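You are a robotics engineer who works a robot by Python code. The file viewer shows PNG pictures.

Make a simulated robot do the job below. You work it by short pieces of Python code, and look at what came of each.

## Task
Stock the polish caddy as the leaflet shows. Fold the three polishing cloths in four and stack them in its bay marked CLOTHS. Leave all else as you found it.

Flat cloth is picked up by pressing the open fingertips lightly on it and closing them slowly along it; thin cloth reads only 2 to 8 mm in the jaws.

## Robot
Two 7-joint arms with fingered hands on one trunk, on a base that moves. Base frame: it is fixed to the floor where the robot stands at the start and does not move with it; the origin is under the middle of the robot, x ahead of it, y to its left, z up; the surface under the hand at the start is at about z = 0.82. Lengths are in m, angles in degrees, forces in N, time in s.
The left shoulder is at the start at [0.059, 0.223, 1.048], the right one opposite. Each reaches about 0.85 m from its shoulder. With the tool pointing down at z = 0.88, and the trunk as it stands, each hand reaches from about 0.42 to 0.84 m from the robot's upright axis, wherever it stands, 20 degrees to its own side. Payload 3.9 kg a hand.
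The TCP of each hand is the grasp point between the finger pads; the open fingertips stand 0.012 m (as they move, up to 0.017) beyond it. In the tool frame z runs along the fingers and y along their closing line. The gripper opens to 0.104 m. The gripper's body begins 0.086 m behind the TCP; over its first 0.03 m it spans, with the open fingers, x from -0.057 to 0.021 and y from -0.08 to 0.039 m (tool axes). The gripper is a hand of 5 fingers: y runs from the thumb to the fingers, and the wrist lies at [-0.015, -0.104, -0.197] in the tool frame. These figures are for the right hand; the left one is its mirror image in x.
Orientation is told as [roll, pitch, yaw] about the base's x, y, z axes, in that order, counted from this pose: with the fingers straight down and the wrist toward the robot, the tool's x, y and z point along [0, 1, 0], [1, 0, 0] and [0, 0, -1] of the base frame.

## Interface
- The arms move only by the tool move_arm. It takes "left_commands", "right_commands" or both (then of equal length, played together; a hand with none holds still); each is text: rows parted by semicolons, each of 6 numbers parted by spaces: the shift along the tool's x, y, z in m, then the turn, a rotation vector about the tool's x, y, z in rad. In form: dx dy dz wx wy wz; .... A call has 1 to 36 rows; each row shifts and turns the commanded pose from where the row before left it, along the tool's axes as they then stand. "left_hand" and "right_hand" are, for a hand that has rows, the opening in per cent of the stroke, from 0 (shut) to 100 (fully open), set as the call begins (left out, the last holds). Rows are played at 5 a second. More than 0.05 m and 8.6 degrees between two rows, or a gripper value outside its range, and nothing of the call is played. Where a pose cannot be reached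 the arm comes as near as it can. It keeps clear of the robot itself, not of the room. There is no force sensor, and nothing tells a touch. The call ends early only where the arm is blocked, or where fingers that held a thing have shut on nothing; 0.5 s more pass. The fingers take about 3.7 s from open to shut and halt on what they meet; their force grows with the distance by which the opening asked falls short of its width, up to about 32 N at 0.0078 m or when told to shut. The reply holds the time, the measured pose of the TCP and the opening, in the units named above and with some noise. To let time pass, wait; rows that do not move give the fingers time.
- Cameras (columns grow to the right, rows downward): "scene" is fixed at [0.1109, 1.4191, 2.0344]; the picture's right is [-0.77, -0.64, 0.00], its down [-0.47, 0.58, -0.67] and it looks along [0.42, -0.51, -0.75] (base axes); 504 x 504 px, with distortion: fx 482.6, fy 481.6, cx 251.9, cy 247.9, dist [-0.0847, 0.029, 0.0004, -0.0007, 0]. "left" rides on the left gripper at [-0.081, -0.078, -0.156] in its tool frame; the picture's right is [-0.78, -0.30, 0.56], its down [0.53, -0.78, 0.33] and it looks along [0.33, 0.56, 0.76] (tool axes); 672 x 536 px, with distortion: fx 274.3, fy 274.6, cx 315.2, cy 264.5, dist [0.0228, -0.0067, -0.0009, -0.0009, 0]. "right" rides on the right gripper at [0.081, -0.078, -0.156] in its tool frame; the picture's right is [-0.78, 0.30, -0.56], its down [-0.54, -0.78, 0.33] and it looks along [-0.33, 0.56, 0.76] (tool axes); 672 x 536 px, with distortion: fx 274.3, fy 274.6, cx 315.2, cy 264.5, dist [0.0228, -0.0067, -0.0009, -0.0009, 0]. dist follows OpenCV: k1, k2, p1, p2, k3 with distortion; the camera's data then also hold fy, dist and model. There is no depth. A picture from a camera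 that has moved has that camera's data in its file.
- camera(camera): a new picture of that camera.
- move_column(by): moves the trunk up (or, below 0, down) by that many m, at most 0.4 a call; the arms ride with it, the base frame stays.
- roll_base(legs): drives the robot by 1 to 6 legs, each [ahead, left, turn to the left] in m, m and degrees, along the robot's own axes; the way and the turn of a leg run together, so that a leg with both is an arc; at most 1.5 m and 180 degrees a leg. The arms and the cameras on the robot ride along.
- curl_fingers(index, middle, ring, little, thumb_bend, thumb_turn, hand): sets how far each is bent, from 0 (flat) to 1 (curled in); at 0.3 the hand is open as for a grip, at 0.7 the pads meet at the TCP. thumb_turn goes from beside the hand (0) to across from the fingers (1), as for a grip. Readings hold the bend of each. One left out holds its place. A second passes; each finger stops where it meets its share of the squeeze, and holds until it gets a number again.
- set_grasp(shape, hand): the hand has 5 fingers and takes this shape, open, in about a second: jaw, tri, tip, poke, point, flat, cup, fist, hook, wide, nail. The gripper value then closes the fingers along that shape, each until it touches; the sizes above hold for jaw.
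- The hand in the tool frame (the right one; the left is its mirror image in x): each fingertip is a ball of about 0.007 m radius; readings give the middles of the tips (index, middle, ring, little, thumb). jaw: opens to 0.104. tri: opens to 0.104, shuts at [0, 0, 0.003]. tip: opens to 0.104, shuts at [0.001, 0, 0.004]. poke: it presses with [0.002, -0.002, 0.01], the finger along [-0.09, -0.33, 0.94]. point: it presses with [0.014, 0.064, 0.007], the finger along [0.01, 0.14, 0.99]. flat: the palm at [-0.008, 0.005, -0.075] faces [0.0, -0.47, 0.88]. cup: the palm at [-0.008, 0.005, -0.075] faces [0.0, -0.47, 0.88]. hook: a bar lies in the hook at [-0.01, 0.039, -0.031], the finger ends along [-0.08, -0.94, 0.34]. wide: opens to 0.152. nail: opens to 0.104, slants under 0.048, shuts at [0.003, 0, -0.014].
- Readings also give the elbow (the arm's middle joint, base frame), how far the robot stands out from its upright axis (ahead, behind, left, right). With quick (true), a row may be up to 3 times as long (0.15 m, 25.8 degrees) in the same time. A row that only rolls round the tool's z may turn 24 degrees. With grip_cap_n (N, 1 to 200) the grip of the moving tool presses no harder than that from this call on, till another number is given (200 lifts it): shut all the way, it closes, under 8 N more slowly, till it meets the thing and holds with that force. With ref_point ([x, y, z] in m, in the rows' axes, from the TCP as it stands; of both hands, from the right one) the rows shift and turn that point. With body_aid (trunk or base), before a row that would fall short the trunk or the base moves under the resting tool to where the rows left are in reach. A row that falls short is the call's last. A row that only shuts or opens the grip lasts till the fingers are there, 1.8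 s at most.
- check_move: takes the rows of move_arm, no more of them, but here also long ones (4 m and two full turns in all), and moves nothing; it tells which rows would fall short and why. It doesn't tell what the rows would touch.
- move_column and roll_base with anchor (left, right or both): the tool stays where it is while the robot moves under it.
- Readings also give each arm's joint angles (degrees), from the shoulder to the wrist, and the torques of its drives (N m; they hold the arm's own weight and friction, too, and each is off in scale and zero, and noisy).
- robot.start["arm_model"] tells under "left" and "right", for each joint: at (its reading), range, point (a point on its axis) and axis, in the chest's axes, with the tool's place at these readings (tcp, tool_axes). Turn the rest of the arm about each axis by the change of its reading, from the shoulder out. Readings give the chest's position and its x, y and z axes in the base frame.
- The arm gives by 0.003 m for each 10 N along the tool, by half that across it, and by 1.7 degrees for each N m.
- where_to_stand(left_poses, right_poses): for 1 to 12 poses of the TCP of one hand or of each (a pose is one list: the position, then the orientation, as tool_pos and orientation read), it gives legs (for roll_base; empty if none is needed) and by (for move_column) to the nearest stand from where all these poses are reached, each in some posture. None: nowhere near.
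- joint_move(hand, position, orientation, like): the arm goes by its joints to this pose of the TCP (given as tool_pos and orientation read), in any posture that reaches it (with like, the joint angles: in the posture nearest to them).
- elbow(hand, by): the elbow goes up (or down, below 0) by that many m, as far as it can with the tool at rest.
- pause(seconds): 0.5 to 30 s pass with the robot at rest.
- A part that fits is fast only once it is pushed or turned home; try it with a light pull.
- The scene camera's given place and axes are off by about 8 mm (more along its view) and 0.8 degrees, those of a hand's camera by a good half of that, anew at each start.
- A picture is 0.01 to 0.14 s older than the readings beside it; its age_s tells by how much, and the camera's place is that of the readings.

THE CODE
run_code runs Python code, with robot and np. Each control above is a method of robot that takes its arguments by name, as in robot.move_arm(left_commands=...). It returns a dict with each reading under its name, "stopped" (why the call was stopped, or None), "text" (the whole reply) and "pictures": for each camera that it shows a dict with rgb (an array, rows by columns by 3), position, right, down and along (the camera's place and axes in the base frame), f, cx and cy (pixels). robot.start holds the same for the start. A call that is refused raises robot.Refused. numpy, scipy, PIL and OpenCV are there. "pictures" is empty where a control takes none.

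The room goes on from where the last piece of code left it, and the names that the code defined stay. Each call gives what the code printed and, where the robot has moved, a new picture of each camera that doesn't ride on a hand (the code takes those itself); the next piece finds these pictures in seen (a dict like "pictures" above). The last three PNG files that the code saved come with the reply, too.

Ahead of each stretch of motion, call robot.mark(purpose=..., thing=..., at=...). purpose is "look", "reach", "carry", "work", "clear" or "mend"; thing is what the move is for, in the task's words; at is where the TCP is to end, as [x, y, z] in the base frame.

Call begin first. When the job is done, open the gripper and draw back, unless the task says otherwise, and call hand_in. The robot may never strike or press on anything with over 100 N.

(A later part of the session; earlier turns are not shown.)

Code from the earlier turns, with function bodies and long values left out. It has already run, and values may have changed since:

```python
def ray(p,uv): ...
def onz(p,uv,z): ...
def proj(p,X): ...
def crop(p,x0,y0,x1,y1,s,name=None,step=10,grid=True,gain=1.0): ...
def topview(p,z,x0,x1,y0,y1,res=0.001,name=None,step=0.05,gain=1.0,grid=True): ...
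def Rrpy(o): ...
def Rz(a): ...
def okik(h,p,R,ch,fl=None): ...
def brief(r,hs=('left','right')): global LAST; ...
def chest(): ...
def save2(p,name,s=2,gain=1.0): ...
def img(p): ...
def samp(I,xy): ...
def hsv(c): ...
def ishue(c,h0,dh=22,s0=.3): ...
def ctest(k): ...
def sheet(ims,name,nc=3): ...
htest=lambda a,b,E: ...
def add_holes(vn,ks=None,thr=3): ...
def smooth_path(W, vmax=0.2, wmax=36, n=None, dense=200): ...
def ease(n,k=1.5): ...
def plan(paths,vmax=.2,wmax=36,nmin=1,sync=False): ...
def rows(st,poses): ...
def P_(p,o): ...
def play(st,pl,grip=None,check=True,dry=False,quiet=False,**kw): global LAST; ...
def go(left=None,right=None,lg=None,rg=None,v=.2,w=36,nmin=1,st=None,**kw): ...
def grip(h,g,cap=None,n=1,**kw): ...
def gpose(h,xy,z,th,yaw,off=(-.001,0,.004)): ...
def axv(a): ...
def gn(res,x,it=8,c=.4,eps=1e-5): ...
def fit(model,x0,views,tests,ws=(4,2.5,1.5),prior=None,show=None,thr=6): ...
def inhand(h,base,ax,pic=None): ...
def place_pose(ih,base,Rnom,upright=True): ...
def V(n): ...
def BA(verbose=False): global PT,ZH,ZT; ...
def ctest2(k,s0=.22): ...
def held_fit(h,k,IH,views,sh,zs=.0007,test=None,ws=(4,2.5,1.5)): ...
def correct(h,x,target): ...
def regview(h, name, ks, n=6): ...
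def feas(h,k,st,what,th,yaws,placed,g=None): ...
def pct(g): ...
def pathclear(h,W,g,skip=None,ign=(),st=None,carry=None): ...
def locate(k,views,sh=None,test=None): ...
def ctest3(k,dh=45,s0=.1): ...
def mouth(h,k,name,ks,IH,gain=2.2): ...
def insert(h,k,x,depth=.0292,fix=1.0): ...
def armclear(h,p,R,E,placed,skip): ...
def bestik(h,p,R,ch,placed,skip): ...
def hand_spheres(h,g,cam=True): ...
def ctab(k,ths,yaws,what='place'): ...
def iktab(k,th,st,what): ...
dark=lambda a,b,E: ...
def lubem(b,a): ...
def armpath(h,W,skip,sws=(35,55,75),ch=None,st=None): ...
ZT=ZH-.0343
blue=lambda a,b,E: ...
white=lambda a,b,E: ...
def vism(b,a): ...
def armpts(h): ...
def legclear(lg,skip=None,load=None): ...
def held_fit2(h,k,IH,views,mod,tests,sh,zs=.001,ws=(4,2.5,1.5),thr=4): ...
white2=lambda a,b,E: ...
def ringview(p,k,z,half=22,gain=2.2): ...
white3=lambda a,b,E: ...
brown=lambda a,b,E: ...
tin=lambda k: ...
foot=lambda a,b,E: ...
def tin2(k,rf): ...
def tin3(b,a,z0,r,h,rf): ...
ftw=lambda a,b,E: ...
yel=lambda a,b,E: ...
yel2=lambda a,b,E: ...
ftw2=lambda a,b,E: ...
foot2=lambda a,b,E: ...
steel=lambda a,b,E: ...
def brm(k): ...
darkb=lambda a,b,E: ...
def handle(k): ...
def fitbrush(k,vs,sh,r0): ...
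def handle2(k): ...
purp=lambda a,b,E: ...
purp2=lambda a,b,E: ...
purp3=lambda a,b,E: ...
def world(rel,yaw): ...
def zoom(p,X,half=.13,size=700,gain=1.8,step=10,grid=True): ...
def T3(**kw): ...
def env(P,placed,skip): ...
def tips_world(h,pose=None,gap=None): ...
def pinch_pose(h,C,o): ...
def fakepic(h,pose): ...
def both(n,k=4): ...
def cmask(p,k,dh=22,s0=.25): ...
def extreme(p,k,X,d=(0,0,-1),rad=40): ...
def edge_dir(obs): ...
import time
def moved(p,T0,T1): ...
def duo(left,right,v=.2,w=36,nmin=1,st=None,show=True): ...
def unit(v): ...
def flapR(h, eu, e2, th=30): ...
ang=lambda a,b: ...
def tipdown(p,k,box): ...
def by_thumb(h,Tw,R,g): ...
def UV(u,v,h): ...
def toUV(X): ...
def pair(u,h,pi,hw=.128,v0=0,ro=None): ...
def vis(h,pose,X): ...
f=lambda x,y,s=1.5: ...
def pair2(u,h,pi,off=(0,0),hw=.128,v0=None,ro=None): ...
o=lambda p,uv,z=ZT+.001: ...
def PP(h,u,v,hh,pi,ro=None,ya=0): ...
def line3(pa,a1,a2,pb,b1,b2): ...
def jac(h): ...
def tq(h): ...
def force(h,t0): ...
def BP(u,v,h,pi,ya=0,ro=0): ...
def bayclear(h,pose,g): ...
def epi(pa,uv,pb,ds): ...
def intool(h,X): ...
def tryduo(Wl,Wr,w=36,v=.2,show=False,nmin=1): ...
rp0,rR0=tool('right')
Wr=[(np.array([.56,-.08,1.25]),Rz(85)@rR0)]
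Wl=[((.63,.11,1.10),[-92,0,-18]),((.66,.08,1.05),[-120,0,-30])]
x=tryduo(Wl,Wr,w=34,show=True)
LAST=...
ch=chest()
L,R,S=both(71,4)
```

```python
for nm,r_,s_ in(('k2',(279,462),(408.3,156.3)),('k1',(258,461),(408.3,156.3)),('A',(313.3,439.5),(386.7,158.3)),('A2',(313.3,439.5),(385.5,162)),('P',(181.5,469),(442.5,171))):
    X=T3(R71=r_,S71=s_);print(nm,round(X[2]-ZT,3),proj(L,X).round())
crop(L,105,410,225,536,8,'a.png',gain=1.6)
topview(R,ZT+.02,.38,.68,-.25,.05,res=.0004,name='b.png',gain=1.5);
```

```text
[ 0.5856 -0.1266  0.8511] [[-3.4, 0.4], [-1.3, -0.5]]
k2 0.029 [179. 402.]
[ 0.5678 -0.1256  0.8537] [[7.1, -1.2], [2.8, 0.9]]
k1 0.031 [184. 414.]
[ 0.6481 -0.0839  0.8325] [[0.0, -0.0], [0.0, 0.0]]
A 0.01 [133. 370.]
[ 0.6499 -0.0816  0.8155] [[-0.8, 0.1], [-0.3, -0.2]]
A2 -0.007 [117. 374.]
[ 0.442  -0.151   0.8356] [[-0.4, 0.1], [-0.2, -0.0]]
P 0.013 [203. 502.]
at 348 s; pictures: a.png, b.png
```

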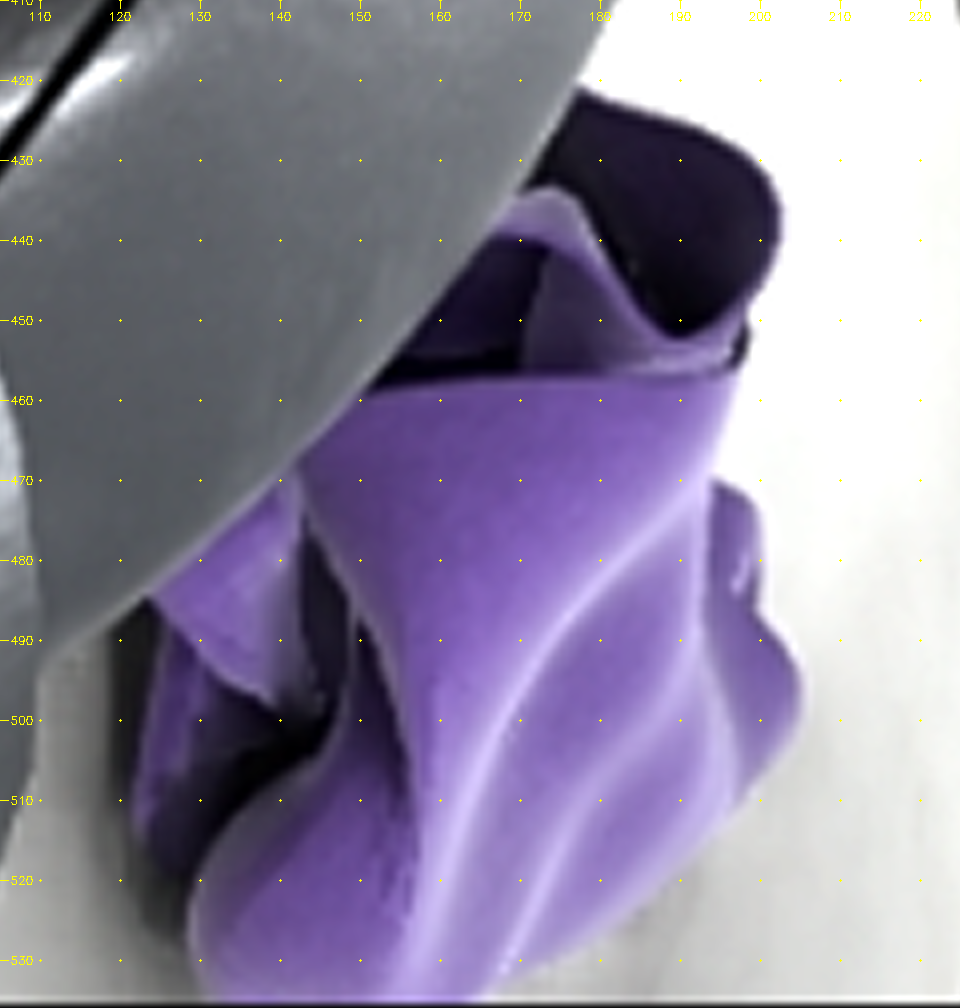

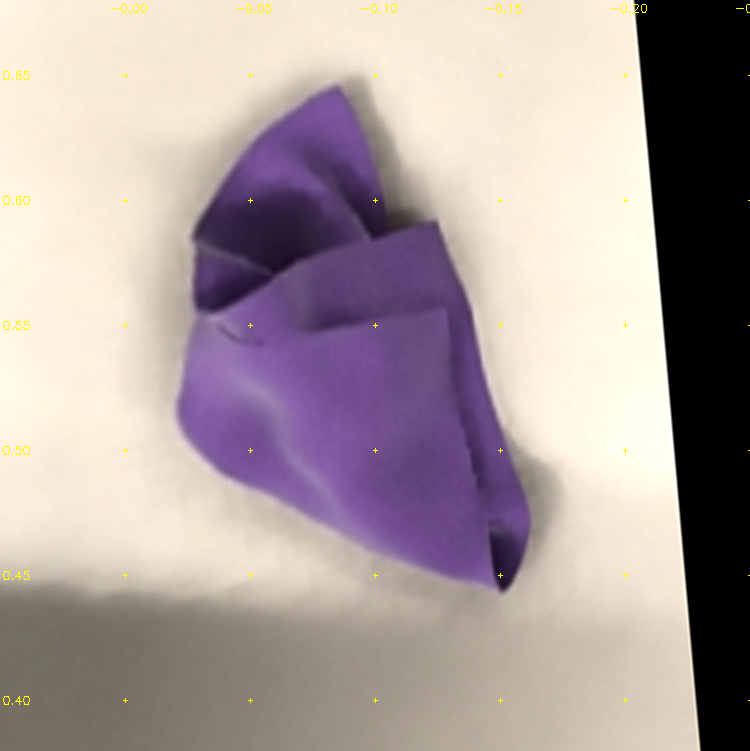

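```python
Wl=[((.64,.04,1.06),[-75,0,-33]),((.585,-.085,.955),[-3,0,-40])]
Wr=[((.56,-.20,1.20),[45,-5,45]),((.58,-.27,1.03),[80,0,0])]
x=tryduo(Wl,Wr,w=39,show=True)
pathclear('left',Wl,.04);armpath('left',Wl,None,sws=(35,55,75))
if x:
    robot.mark(purpose='mend',thing='purple polishing cloth (pick it up again by a corner)',at=[.585,-.12,.835])
    play(*x,{'left':pct(.035),'right':pct(.035)})
    L,R,S=both(72,3)
    save2(L,'a.png',1.5);save2(R,'b.png',1.5)
```

```text
dist [278, 282, 285, 288, 290, 289, 286, 282, 276, 270, 263, 255, 245, 233, 219, 206, 200]
clear 137 rows 17
{'left': [30, 30, 30, 30, 30, 30, 30, 30, 30, 30, 30, 30, 30, 30, 30, 30, 30], 'right': [22, 24, 27, 29, 30, 30, 30, 30, 30, 30, 30, 30, 30, 30, 30, 30, 30]}
ok rows 17 dist 0.2 0.29
hand 31 mm to caddy at 0/41
arm {35: (23, 20), 55: (23, 0), 75: (23, -15)}
t 353.0 stopped: None base [0.105, -0.0507, -5.0] chest [0.0894, -0.0486, 1.1781]
  left [ 0.5852 -0.0864  0.9539] [ -3.    0.2 -39.8] gap 0.0339 q [67.4, 26.3, -64.0, 106.0, 52.2, -77.3, 36.6] el [0.435, 0.276, 1.059]
  right [ 0.5829 -0.2714  1.0298] [80.1 -0.   0. ] gap 0.0332 q [34.4, 60.5, -36.9, 100.0, 135.5, -33.1, 12.7] el [0.189, -0.56, 1.041]
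  NOTE ["left joints allow a turn about the tool's z of: [180.0, -150.0]", "right joints allow a turn about the tool's z of: [160.0, -110.0]"]
at 353 s; pictures: scene, a.png, b.png
```

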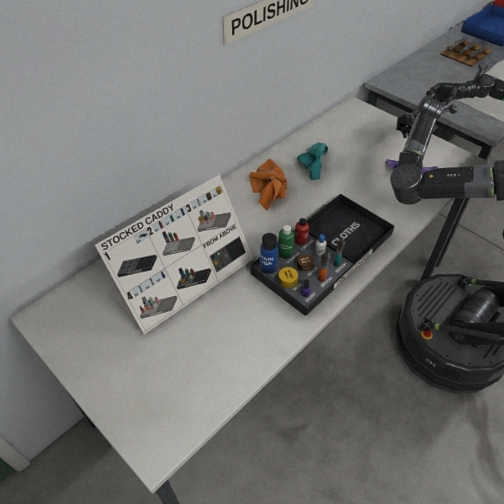

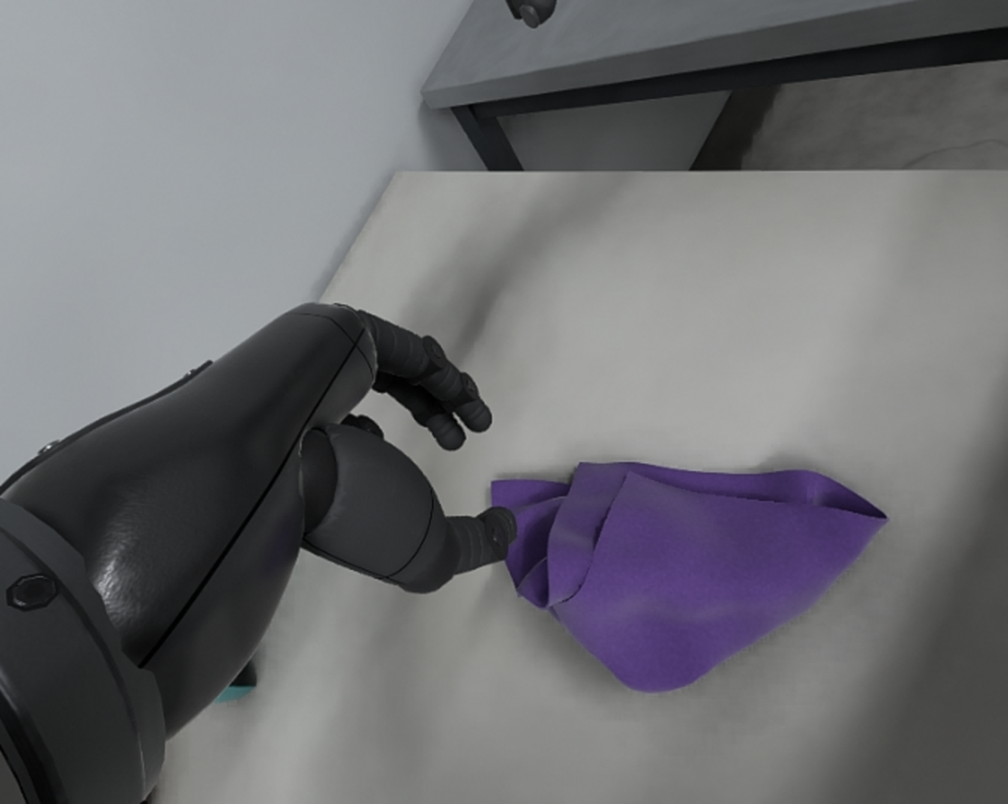

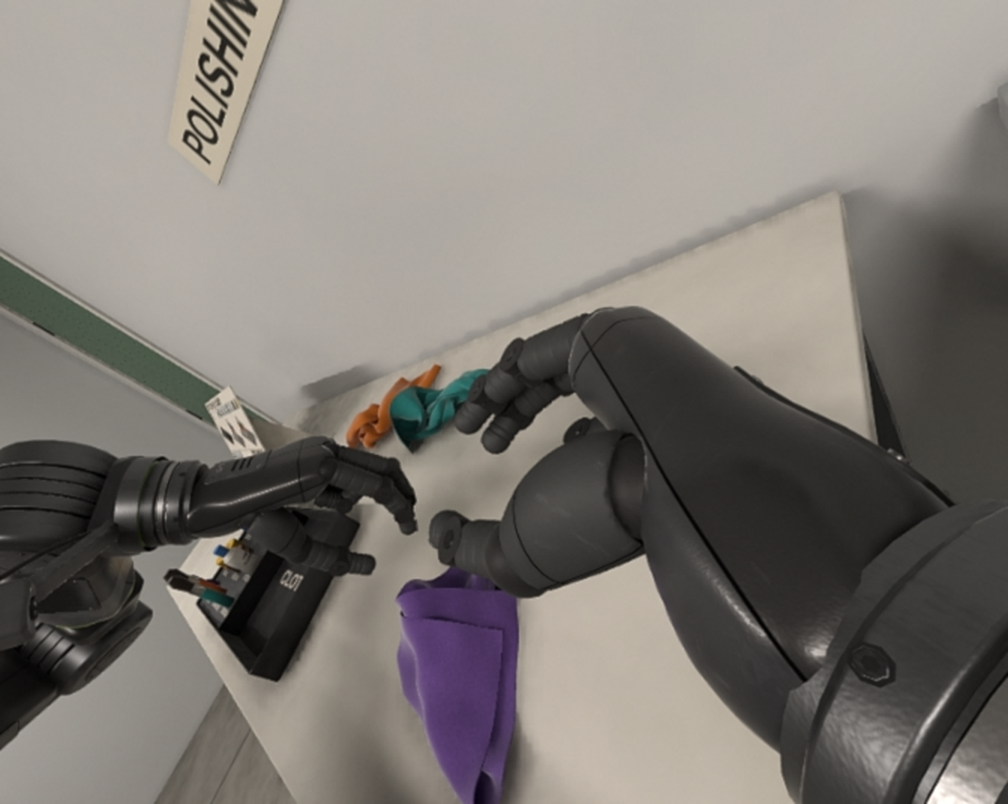

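```python
crop(L,315,290,455,420,7,'a.png',gain=1.9);crop(R,255,365,365,465,9,'b.png',gain=1.9)
for nm,kw in(('k2',dict(L72=(386.5,308),R71=(279,462),R72=(344,397))),('k1',dict(L72=(419.5,314),R71=(258,461),R72=(334.5,419.5))),('A',dict(L72=(327,320),R71=(313.3,439.5),S71=(386.7,158.3)))):
    X=T3(**kw);print(nm,round(X[2]-ZT,4))
```

```text
[ 0.5924 -0.1219  0.8184] [[0.9, 0.0], [-1.0, -0.6], [0.4, -2.0]]
k2 -0.0039
[ 0.5571 -0.1266  0.831 ] [[-1.3, -0.3], [-0.3, -0.0], [0.1, 0.6]]
k1 0.0088
[ 0.6477 -0.083   0.8326] [[-0.2, -1.2], [-0.1, -0.6], [0.0, 0.1]]
A 0.0104
at 353 s; pictures: a.png, b.png
```

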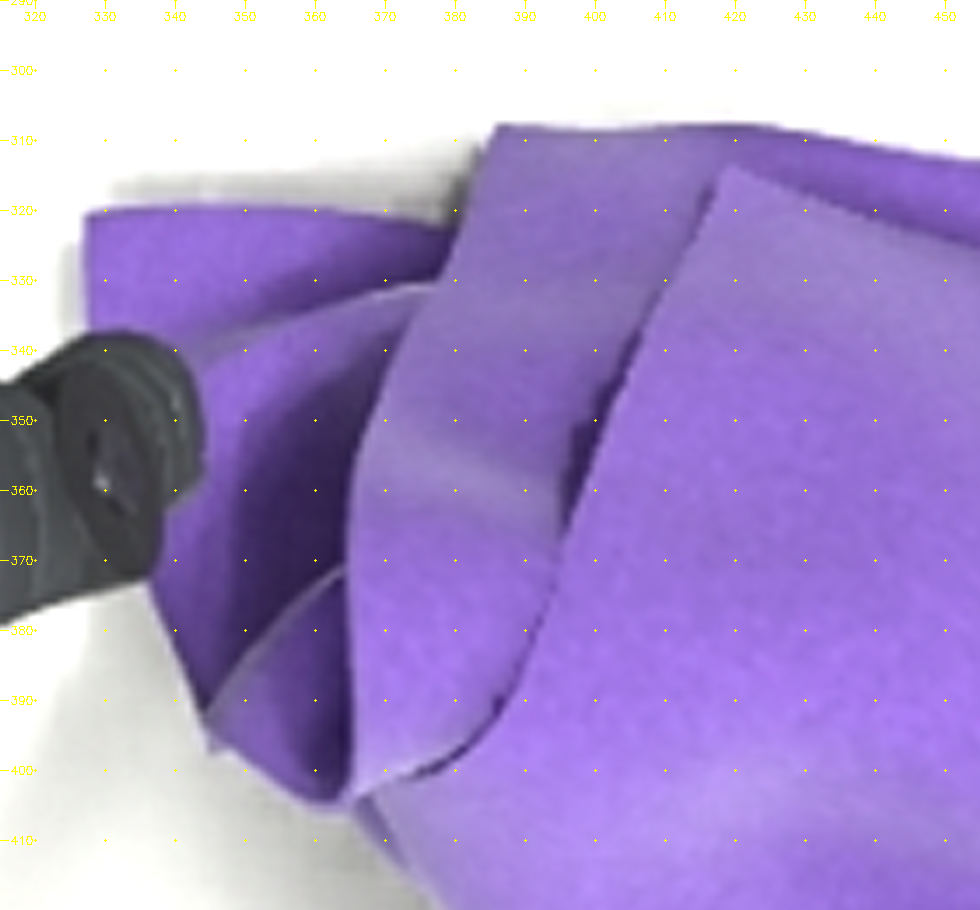

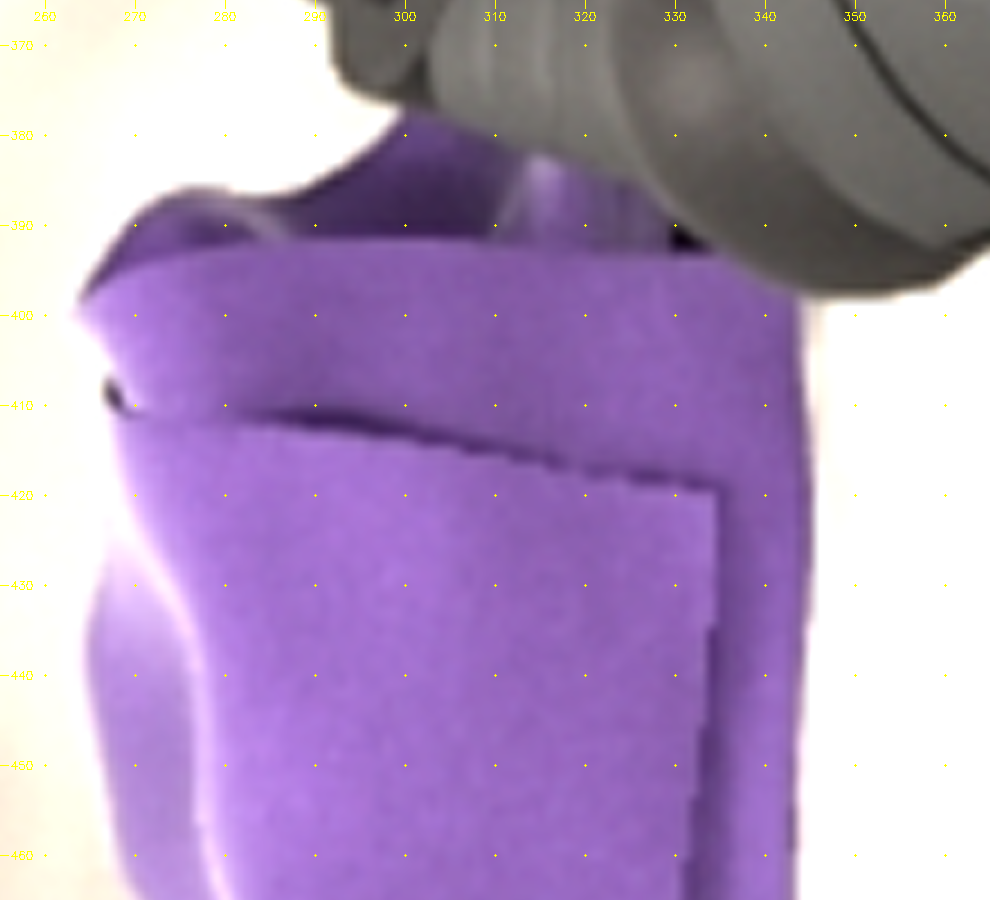

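```python
def on_curve(pa,uv,pb,poly):
    # point on ray (pa,uv) whose projection in pb is nearest to the polyline
    d=ray(pa,np.array(uv,float))[0];t=np.arange(.08,.7,.0005);X=pa['position']+t[:,None]*d;q=proj(pb,X);poly=np.array(poly,float)
    Pn=np.concatenate([np.linspace(a,b,40) for a,b in zip(poly[:-1],poly[1:])]);D=np.linalg.norm(q[:,None]-Pn[None],axis=2).min(1);i=D.argmin();return X[i],D[i]
for uv in((340,319),(355,319.3),(370,321)): X,e=on_curve(L,uv,V('R71'),[(313.3,439.5),(300,445),(290,447),(279,448)]);print('e1',X.round(4),round(X[2]-ZT,4),round(e,1))
for uv in((327.5,330),(328,338),(337,375),(343,390)): X,e=on_curve(L,uv,V('R71'),[(313.3,439.5),(309,427),(303,415),(295,406),(286,398)]);print('e2',X.round(4),round(X[2]-ZT,4),round(e,1))
for uv in((345,338),(360,333),(375,330)): X,e=on_curve(L,uv,V('R71'),[(301,428),(290,436),(279,443)]);print('ridge',X.round(4),round(X[2]-ZT,4),round(e,1))
for uv in((378,330),(366,360),(365,385)): X,e=on_curve(L,uv,V('R71'),[(279,462),(278,440),(276,420),(270,400)]);print('k2 edge',X.round(4),round(X[2]-ZT,4),round(e,1))
```

```text
e1 [ 0.6363 -0.0892  0.8248] 0.0025 0.1
e1 [ 0.6198 -0.0961  0.823 ] 0.0007 0.0
e1 [ 0.6018 -0.1012  0.8253] 0.003 0.1
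e2 [ 0.6418 -0.072   0.8309] 0.0087 0.0
e2 [ 0.6374 -0.0644  0.8302] 0.008 0.1
e2 [ 0.6074 -0.0366  0.8349] 0.0127 0.0
e2 [ 0.5906 -0.0301  0.8457] 0.0234 0.0
ridge [ 0.6183 -0.0732  0.8301] 0.0079 0.0
ridge [ 0.6038 -0.0852  0.8321] 0.0099 0.1
ridge [ 0.5907 -0.0947  0.8303] 0.0081 0.0
k2 edge [ 0.5846 -0.0959  0.8387] 0.0165 0.2
k2 edge [ 0.5709 -0.068   0.8727] 0.0505 0.1
k2 edge [ 0.5591 -0.0521  0.8851] 0.0629 0.2
at 353 s; pictures: none, as the robot has not moved
```

```python
A0=np.array([.6477,-.083]);hd=np.radians(161);dv=np.array([np.cos(hd),np.sin(hd)]);g=.028
cm=A0+dv*(.006+g/2+.007);Rm=Rrpy([0,0,-19]);print(cm)
robot.mark(purpose='reach',thing='corner of the purple polishing cloth',at=[float(cm[0]),float(cm[1]),ZT+.01])
go(left=[(np.r_[cm+[.008,-.003],ZT+.06],Rm),(np.r_[cm,ZT+.017],Rm)],lg=pct(g),v=.12)
t0=tq('left')
go(left=[(np.r_[cm,ZT+.0075],Rm)],v=.03)
print(force('left',t0),LAST['left_fingertips'])
L,R,S=both(73,2)
crop(L,270,240,420,400,6,'a.png',gain=1.9);save2(R,'b.png',1.3)
```

```text
[ 0.6222 -0.0742]
t 355.1 stopped: None base [0.105, -0.0507, -5.0] chest [0.0892, -0.0488, 1.1787]
  left [ 0.6222 -0.0742  0.8398] [  0.1  -0.1 -19.1] gap 0.0295 q [58.3, 22.4, -71.2, 96.5, 29.6, -74.7, 55.0] el [0.417, 0.256, 1.011]
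  NOTE ["left joints allow a turn about the tool's z of: [130.0, -130.0]"]
t 356.3 stopped: None base [0.105, -0.0507, -5.0] chest [0.0887, -0.0486, 1.1788]
  left [ 0.6222 -0.0746  0.831 ] [  0.1  -0.1 -19.1] gap 0.0293 q [57.5, 22.2, -71.5, 95.7, 28.6, -73.7, 55.0] el [0.415, 0.255, 1.007]
  NOTE ["left joints allow a turn about the tool's z of: [130.0, -130.0]"]
[ 2.0422 -0.2988  3.3528] [[-0.0084, 0.0211, 0.0032], [0.0082, 0.0196, 0.0035], [0.0246, -0.0068, -0.055], [0.037, -0.0088, -0.0623], [-0.0003, -0.0226, 0.0035]]
at 357 s; pictures: scene, a.png, b.png
```

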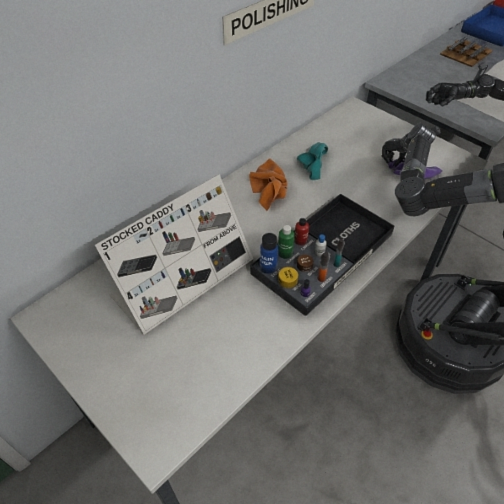

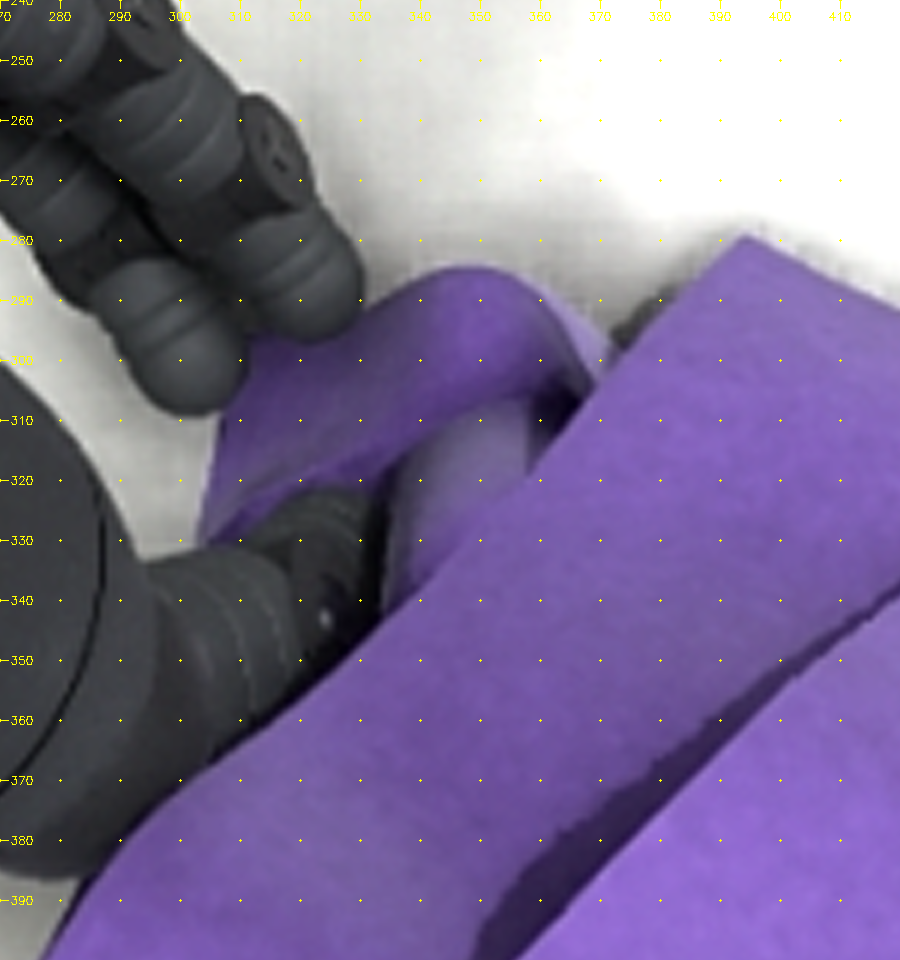

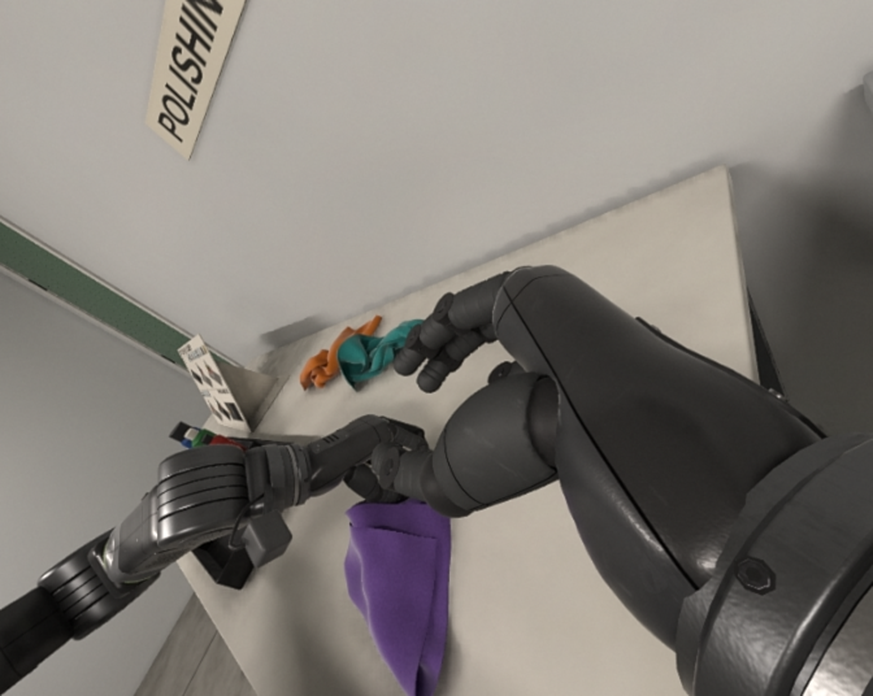

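```python
grip('left',0,cap=20)
L,R,S=both(74,2)
crop(L,270,240,420,400,6,'a.png',gain=1.9)
```

```text
t 357.8 stopped: None base [0.105, -0.0507, -5.0] chest [0.0892, -0.0488, 1.1787]
  left [ 0.6217 -0.0743  0.8301] [  0.1  -0.1 -19.1] gap 0.0088 q [57.3, 22.2, -71.6, 95.7, 28.6, -73.6, 55.1] el [0.414, 0.255, 1.006]
  NOTE ["left joints allow a turn about the tool's z of: [130.0, -130.0]"]
  tips [[-0.0074, 0.0062, 0.0025], [0.0082, 0.0053, -0.0001], [0.0249, -0.0045, -0.0652], [0.0367, -0.0057, -0.0708], [-0.0007, 0.0029, -0.0024]] bend [0.71, 0.72, 1.0, 1.0, 0.73, 1.0]
at 358 s; pictures: scene, a.png
```

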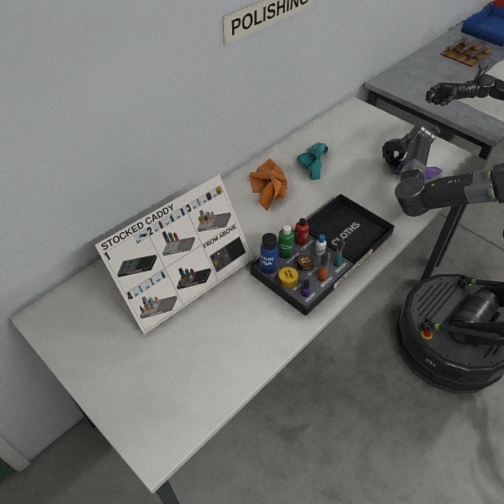

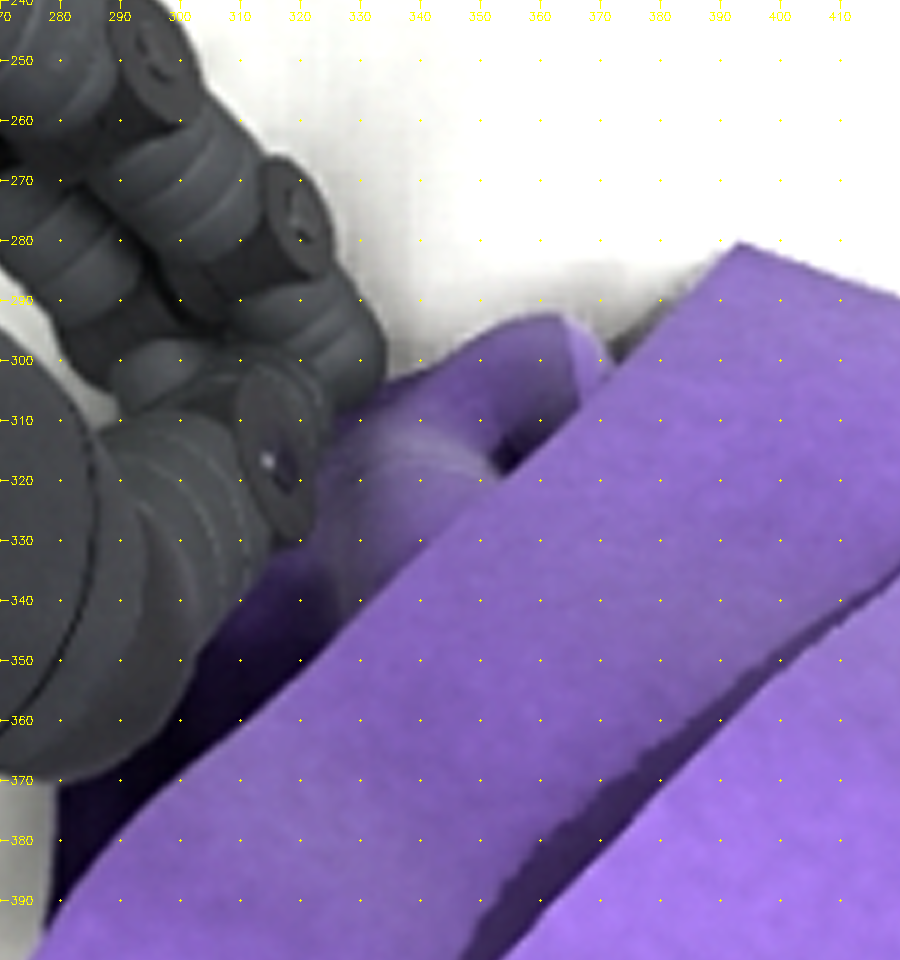

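```python
robot.mark(purpose='carry',thing='purple polishing cloth',at=[.62,.03,1.28])
go(left=[(np.r_[cm+[.005,0],ZT+.05],Rm)],v=.07)
print(LAST['left_fingertips'])
L,R,S=both(75,2)
crop(L,270,240,450,430,5,'a.png',gain=1.9);save2(R,'b.png',1.3)
```

```text
t 359.1 stopped: stopped in row 4 (left hand): the held thing left the tool; the commanded pose is now the measured one base [0.105, -0.0507, -5.0] chest [0.0893, -0.0488, 1.1787]
  left [ 0.6258 -0.0741  0.8593] [  0.1  -0.1 -19.1] gap 0.0 q [59.8, 22.3, -69.7, 97.2, 31.3, -76.8, 54.0] el [0.422, 0.255, 1.018]
  NOTE ["left joints allow a turn about the tool's z of: [140.0, -140.0]", 'stopped in row 4 (left hand): the held thing left the tool; the commanded pose is now the measured one']
[[-0.0114, 0.0015, 0.0047], [0.0088, -0.0018, 0.0033], [0.0249, -0.0069, -0.0577], [0.0365, -0.0076, -0.0635], [-0.0007, 0.0006, 0.0034]]
at 361 s; pictures: scene, a.png, b.png
```

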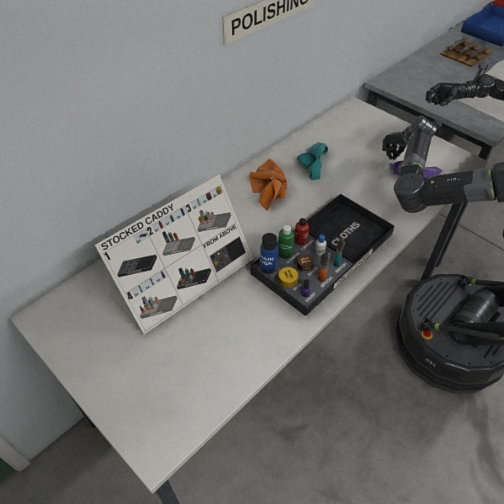

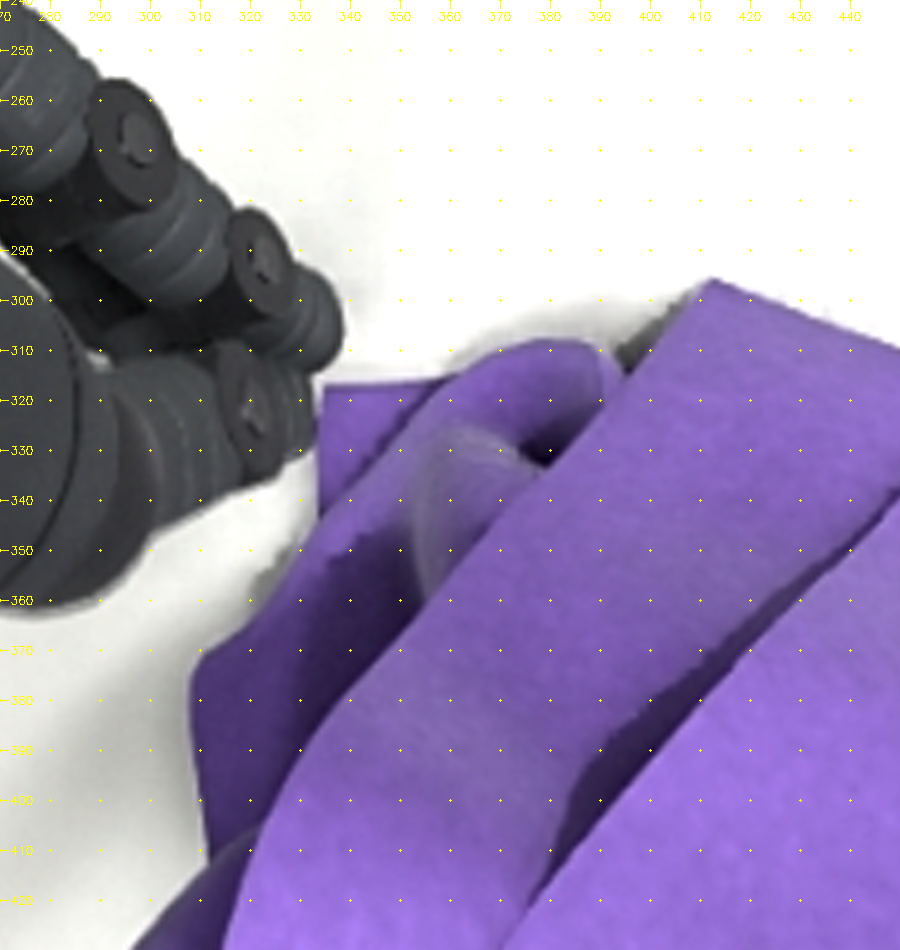

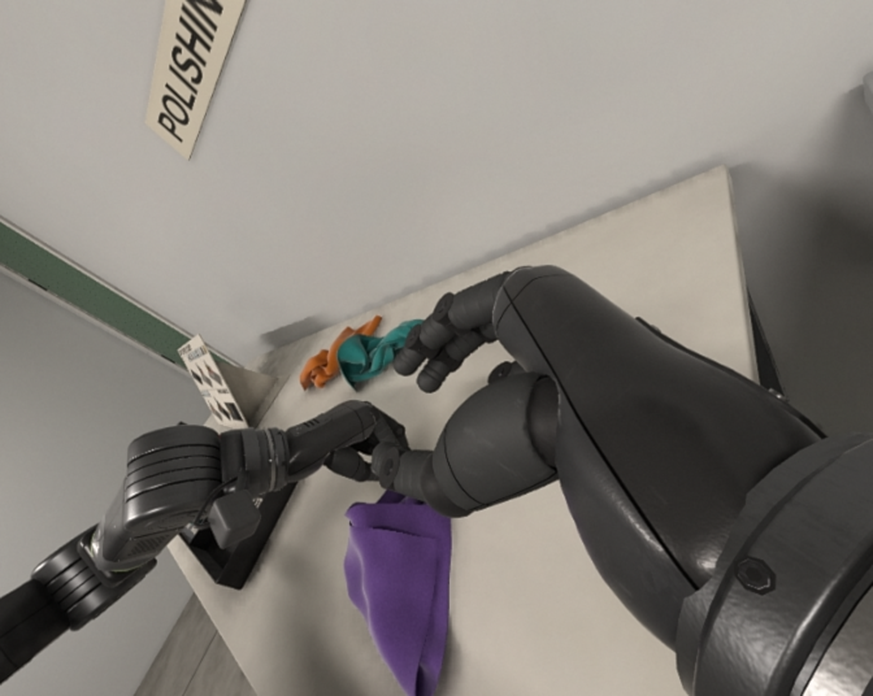

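```python
w=lambda uv,z:np.ravel(onz(L,np.array(uv,float),ZT+z)).round(4)
print('tip',w((334.5,316.7),.002),'edges',w((358,315.7),.002),w((334,340),.002))
print('ridge',w((345,338),.01),w((330,345),.01),w((365,315),.01),'valley',w((342,368),.002),w((348,355),.002),'k2',w((412,295.5),.002))
a=topview(L,ZT+.004,.54,.68,-.15,-.0,res=.0002,gain=1.8,step=.02);b=topview(V('L72'),ZT+.004,.54,.68,-.15,-.0,res=.0002,gain=1.8,step=.02);sheet([a,b],'a.png',2)
```

```text
tip [ 0.6321 -0.0742  0.8242] edges [ 0.6178 -0.0884  0.8242] [ 0.6193 -0.0621  0.8242]
ridge [ 0.61   -0.0721  0.8322] [ 0.6151 -0.0601  0.8322] [ 0.6103 -0.0939  0.8322] valley [ 0.6002 -0.0538  0.8242] [ 0.6034 -0.0634  0.8242] k2 [ 0.5981 -0.125   0.8242]
at 361 s; pictures: a.png
```

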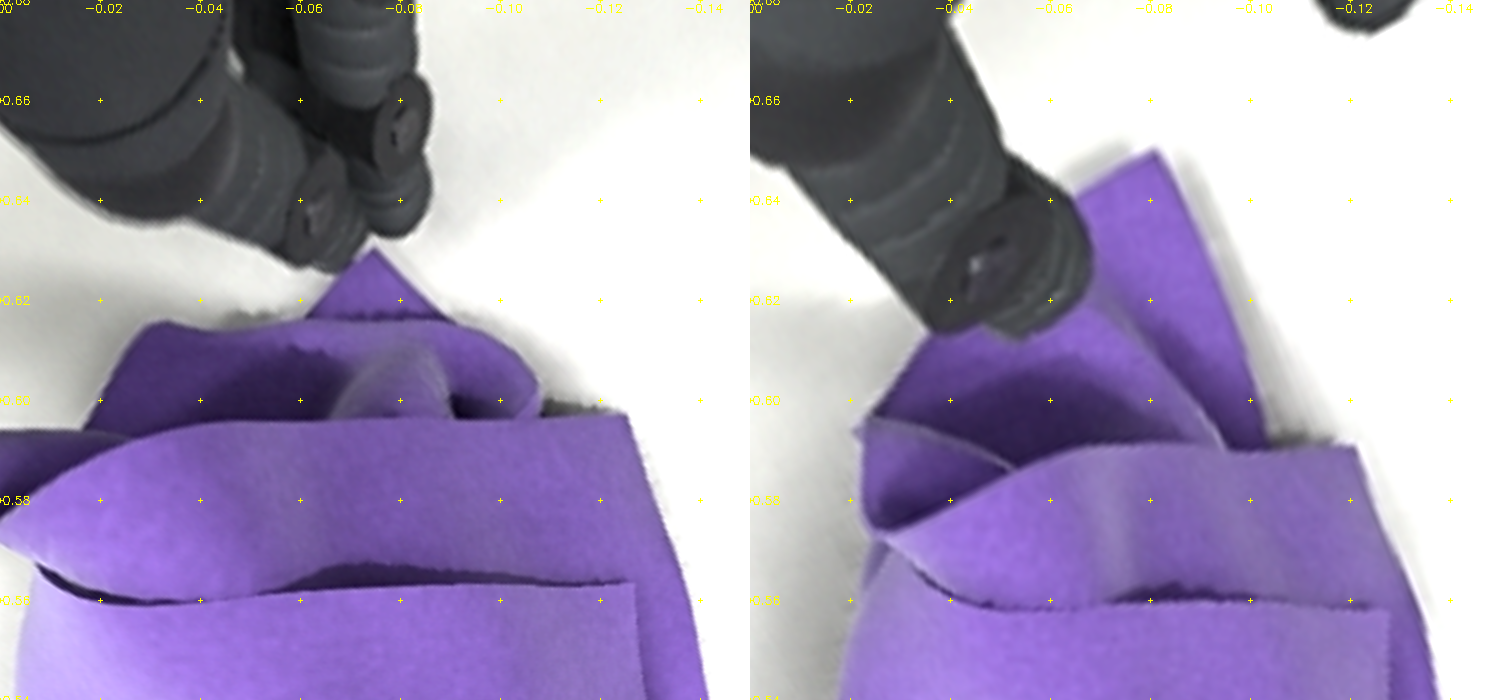

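```python
g=.026;cm=np.array([.6095,-.071]);Rm=Rrpy([0,3,-5])
robot.mark(purpose='mend',thing='corner of the purple polishing cloth',at=[.605,-.071,ZT+.01])
grip('left',pct(g))
go(left=[(np.r_[cm+[.006,0],ZT+.028],Rm),(np.r_[cm,ZT+.0095],Rm)],v=.05)
L,R,S=both(76,1);a=crop(L,270,240,420,400,6,None,gain=1.9)
r=robot.move_arm(left_commands=';'.join(['0 -0.002 0 0 0 0']*4+['0 -0.001 -0.001 0 0 0']*2+['0 0 0 0 0 0']*3),left_hand=0,grip_cap_n=20);brief(r,('left',));print(r['left_fingertips'])
L,R,S=both(77,2)
b=crop(L,270,240,420,400,6,None,gain=1.9);sheet([a,b],'a.png',2)
```

```text
t 362.5 stopped: None base [0.105, -0.0507, -5.0] chest [0.0893, -0.0488, 1.1787]
  left [ 0.6257 -0.0741  0.8591] [  0.1  -0.  -19.1] gap 0.0262 q [59.7, 22.2, -69.7, 97.1, 31.3, -76.8, 54.0] el [0.422, 0.255, 1.018]
  NOTE ["left joints allow a turn about the tool's z of: [140.0, -140.0]"]
  tips [[-0.0089, 0.0204, 0.0037], [0.0088, 0.0204, 0.0044], [0.0248, -0.0073, -0.0544], [0.0372, -0.0093, -0.0621], [0.0015, -0.023, 0.0029]] bend [0.59, 0.59, 0.95, 0.96, 0.6, 1.0]
t 364.0 stopped: None base [0.105, -0.0507, -5.0] chest [0.0891, -0.0489, 1.1787]
  left [ 0.6108 -0.0711  0.8334] [ 0.1  2.9 -5.1] gap 0.0253 q [56.3, 18.6, -69.7, 96.0, 25.3, -86.0, 66.7] el [0.415, 0.235, 0.999]
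  NOTE ["left joints allow a turn about the tool's z of: [150.0, -120.0]"]
t 366.5 stopped: None base [0.105, -0.0507, -5.0] chest [0.089, -0.0488, 1.1787]
  left [ 0.6003 -0.07    0.8352] [ 0.2  3.  -5.1] gap 0.0 q [55.8, 19.1, -69.7, 98.3, 25.0, -87.5, 67.5] el [0.413, 0.2381, 0.997]
  NOTE ["left joints allow a turn about the tool's z of: [160.0, -130.0]"]
[[-0.012, 0.0021, 0.0042], [0.0075, 0.0027, 0.0042], [0.024, -0.0078, -0.0644], [0.0355, -0.0073, -0.0687], [-0.0011, -0.01, 0.0032]]
at 366 s; pictures: scene, a.png
```

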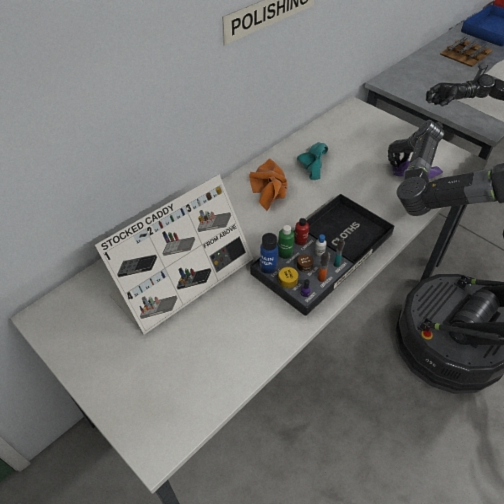

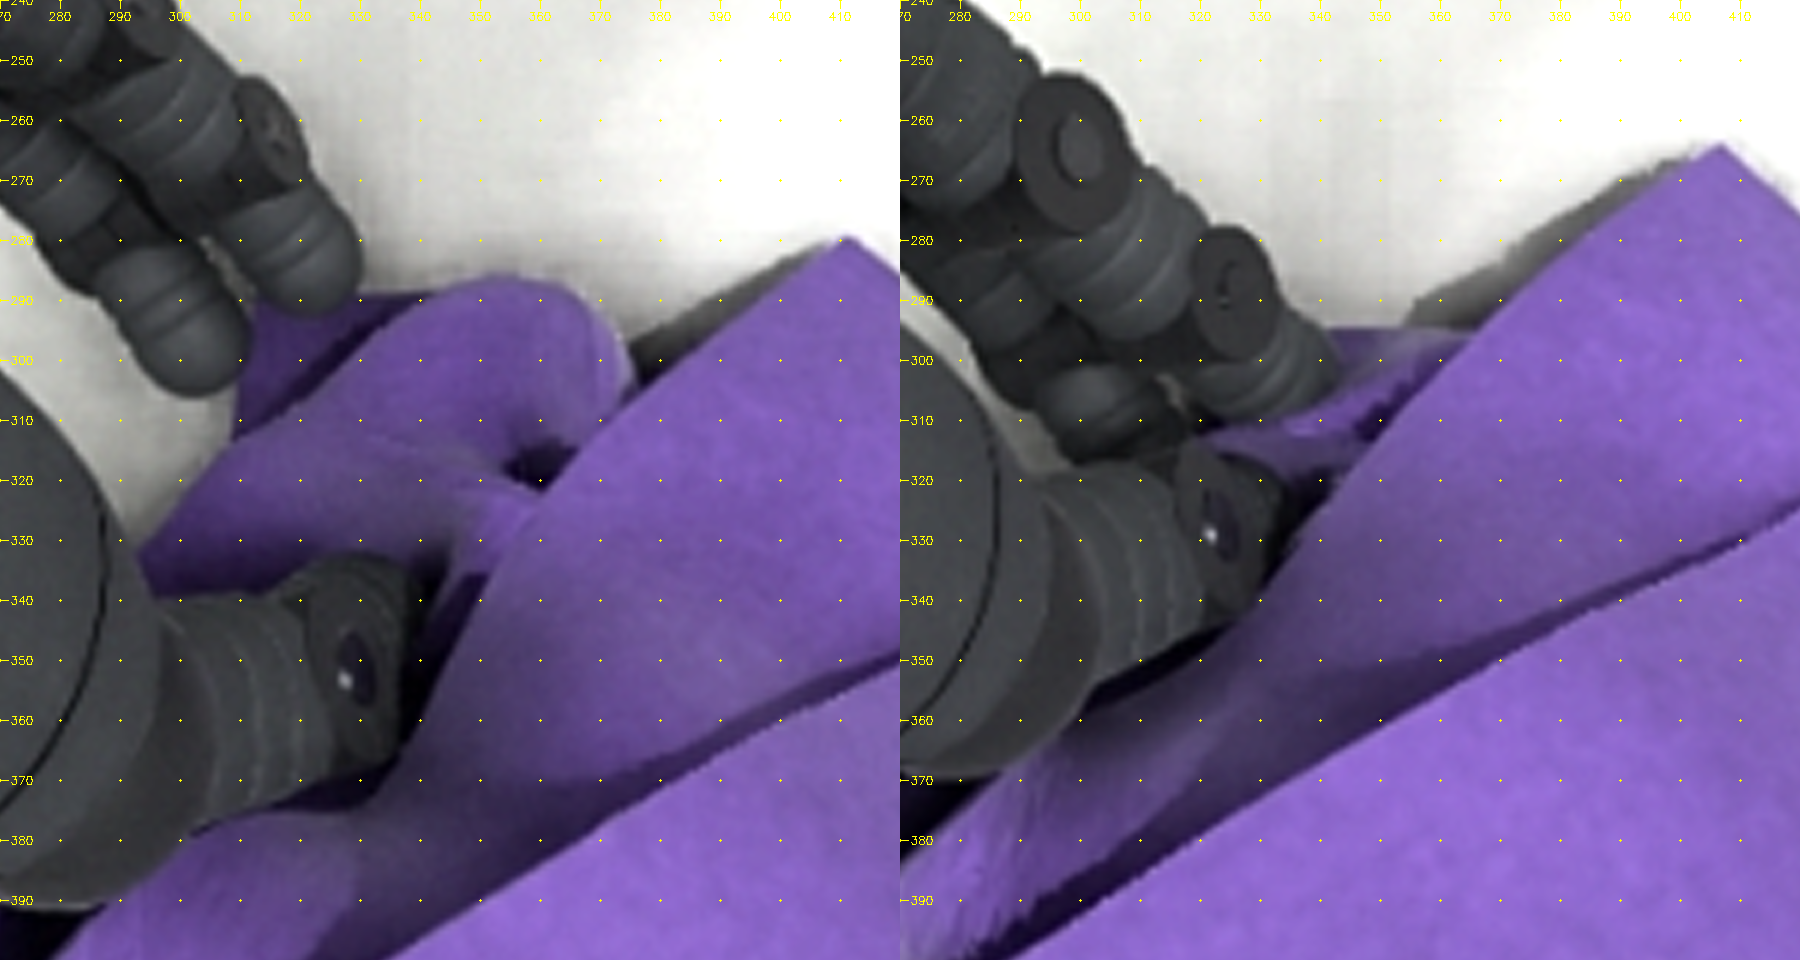

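```python
robot.mark(purpose='carry',thing='purple polishing cloth',at=[.63,.02,1.27])
go(left=[((.625,-.068,.875),[0,0,-5])],v=.08)
L,R,S=both(78,1);crop(L,270,240,450,430,5,'c.png',gain=1.9)
m=cmask(L,'purple',s0=.2)[305:335,325:345].mean();print(m)
if m>.3:
    go(left=[((.62,-.04,1.08),[0,-4,-5]),((.63,.02,1.27),[-3,-8,-5])],right=[((.60,-.19,1.04),[95,0,-5])],v=.18)
    r=robot.pause(seconds=2.5);LAST=r
    L,R,S=both(79,1)
    save2(L,'a.png',1.5);save2(R,'b.png',1.5)
```

```text
t 367.9 stopped: None base [0.105, -0.0507, -5.0] chest [0.0894, -0.0489, 1.1784]
  left [ 0.6248 -0.0677  0.8747] [-0.2  0.2 -5.1] gap 0.0 q [60.0, 19.5, -68.1, 98.2, 26.8, -88.1, 66.0] el [0.425, 0.239, 1.016]
  NOTE ["left joints allow a turn about the tool's z of: [160.0, -130.0]"]
0.565
t 373.7 stopped: None base [0.105, -0.0507, -5.0] chest [0.0893, -0.0479, 1.1792]
  left [0.6272 0.0209 1.2698] [-3.  -8.3 -4.6] gap 0.0 q [107.7, 29.3, -59.2, 94.7, 65.9, -103.9, 57.2] el [0.439, 0.292, 1.268]
  right [ 0.5992 -0.1901  1.0398] [94.8  0.2 -4.8] gap 0.0332 q [30.8, 47.8, -38.3, 104.3, 134.9, -17.1, 14.1] el [0.211, -0.517, 0.985]
  NOTE ["left joints allow a turn about the tool's z of: [120.0, -100.0]", "right joints allow a turn about the tool's z of: [180.0, -130.0]"]
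at 377 s; pictures: scene, c.png, a.png, b.png
```

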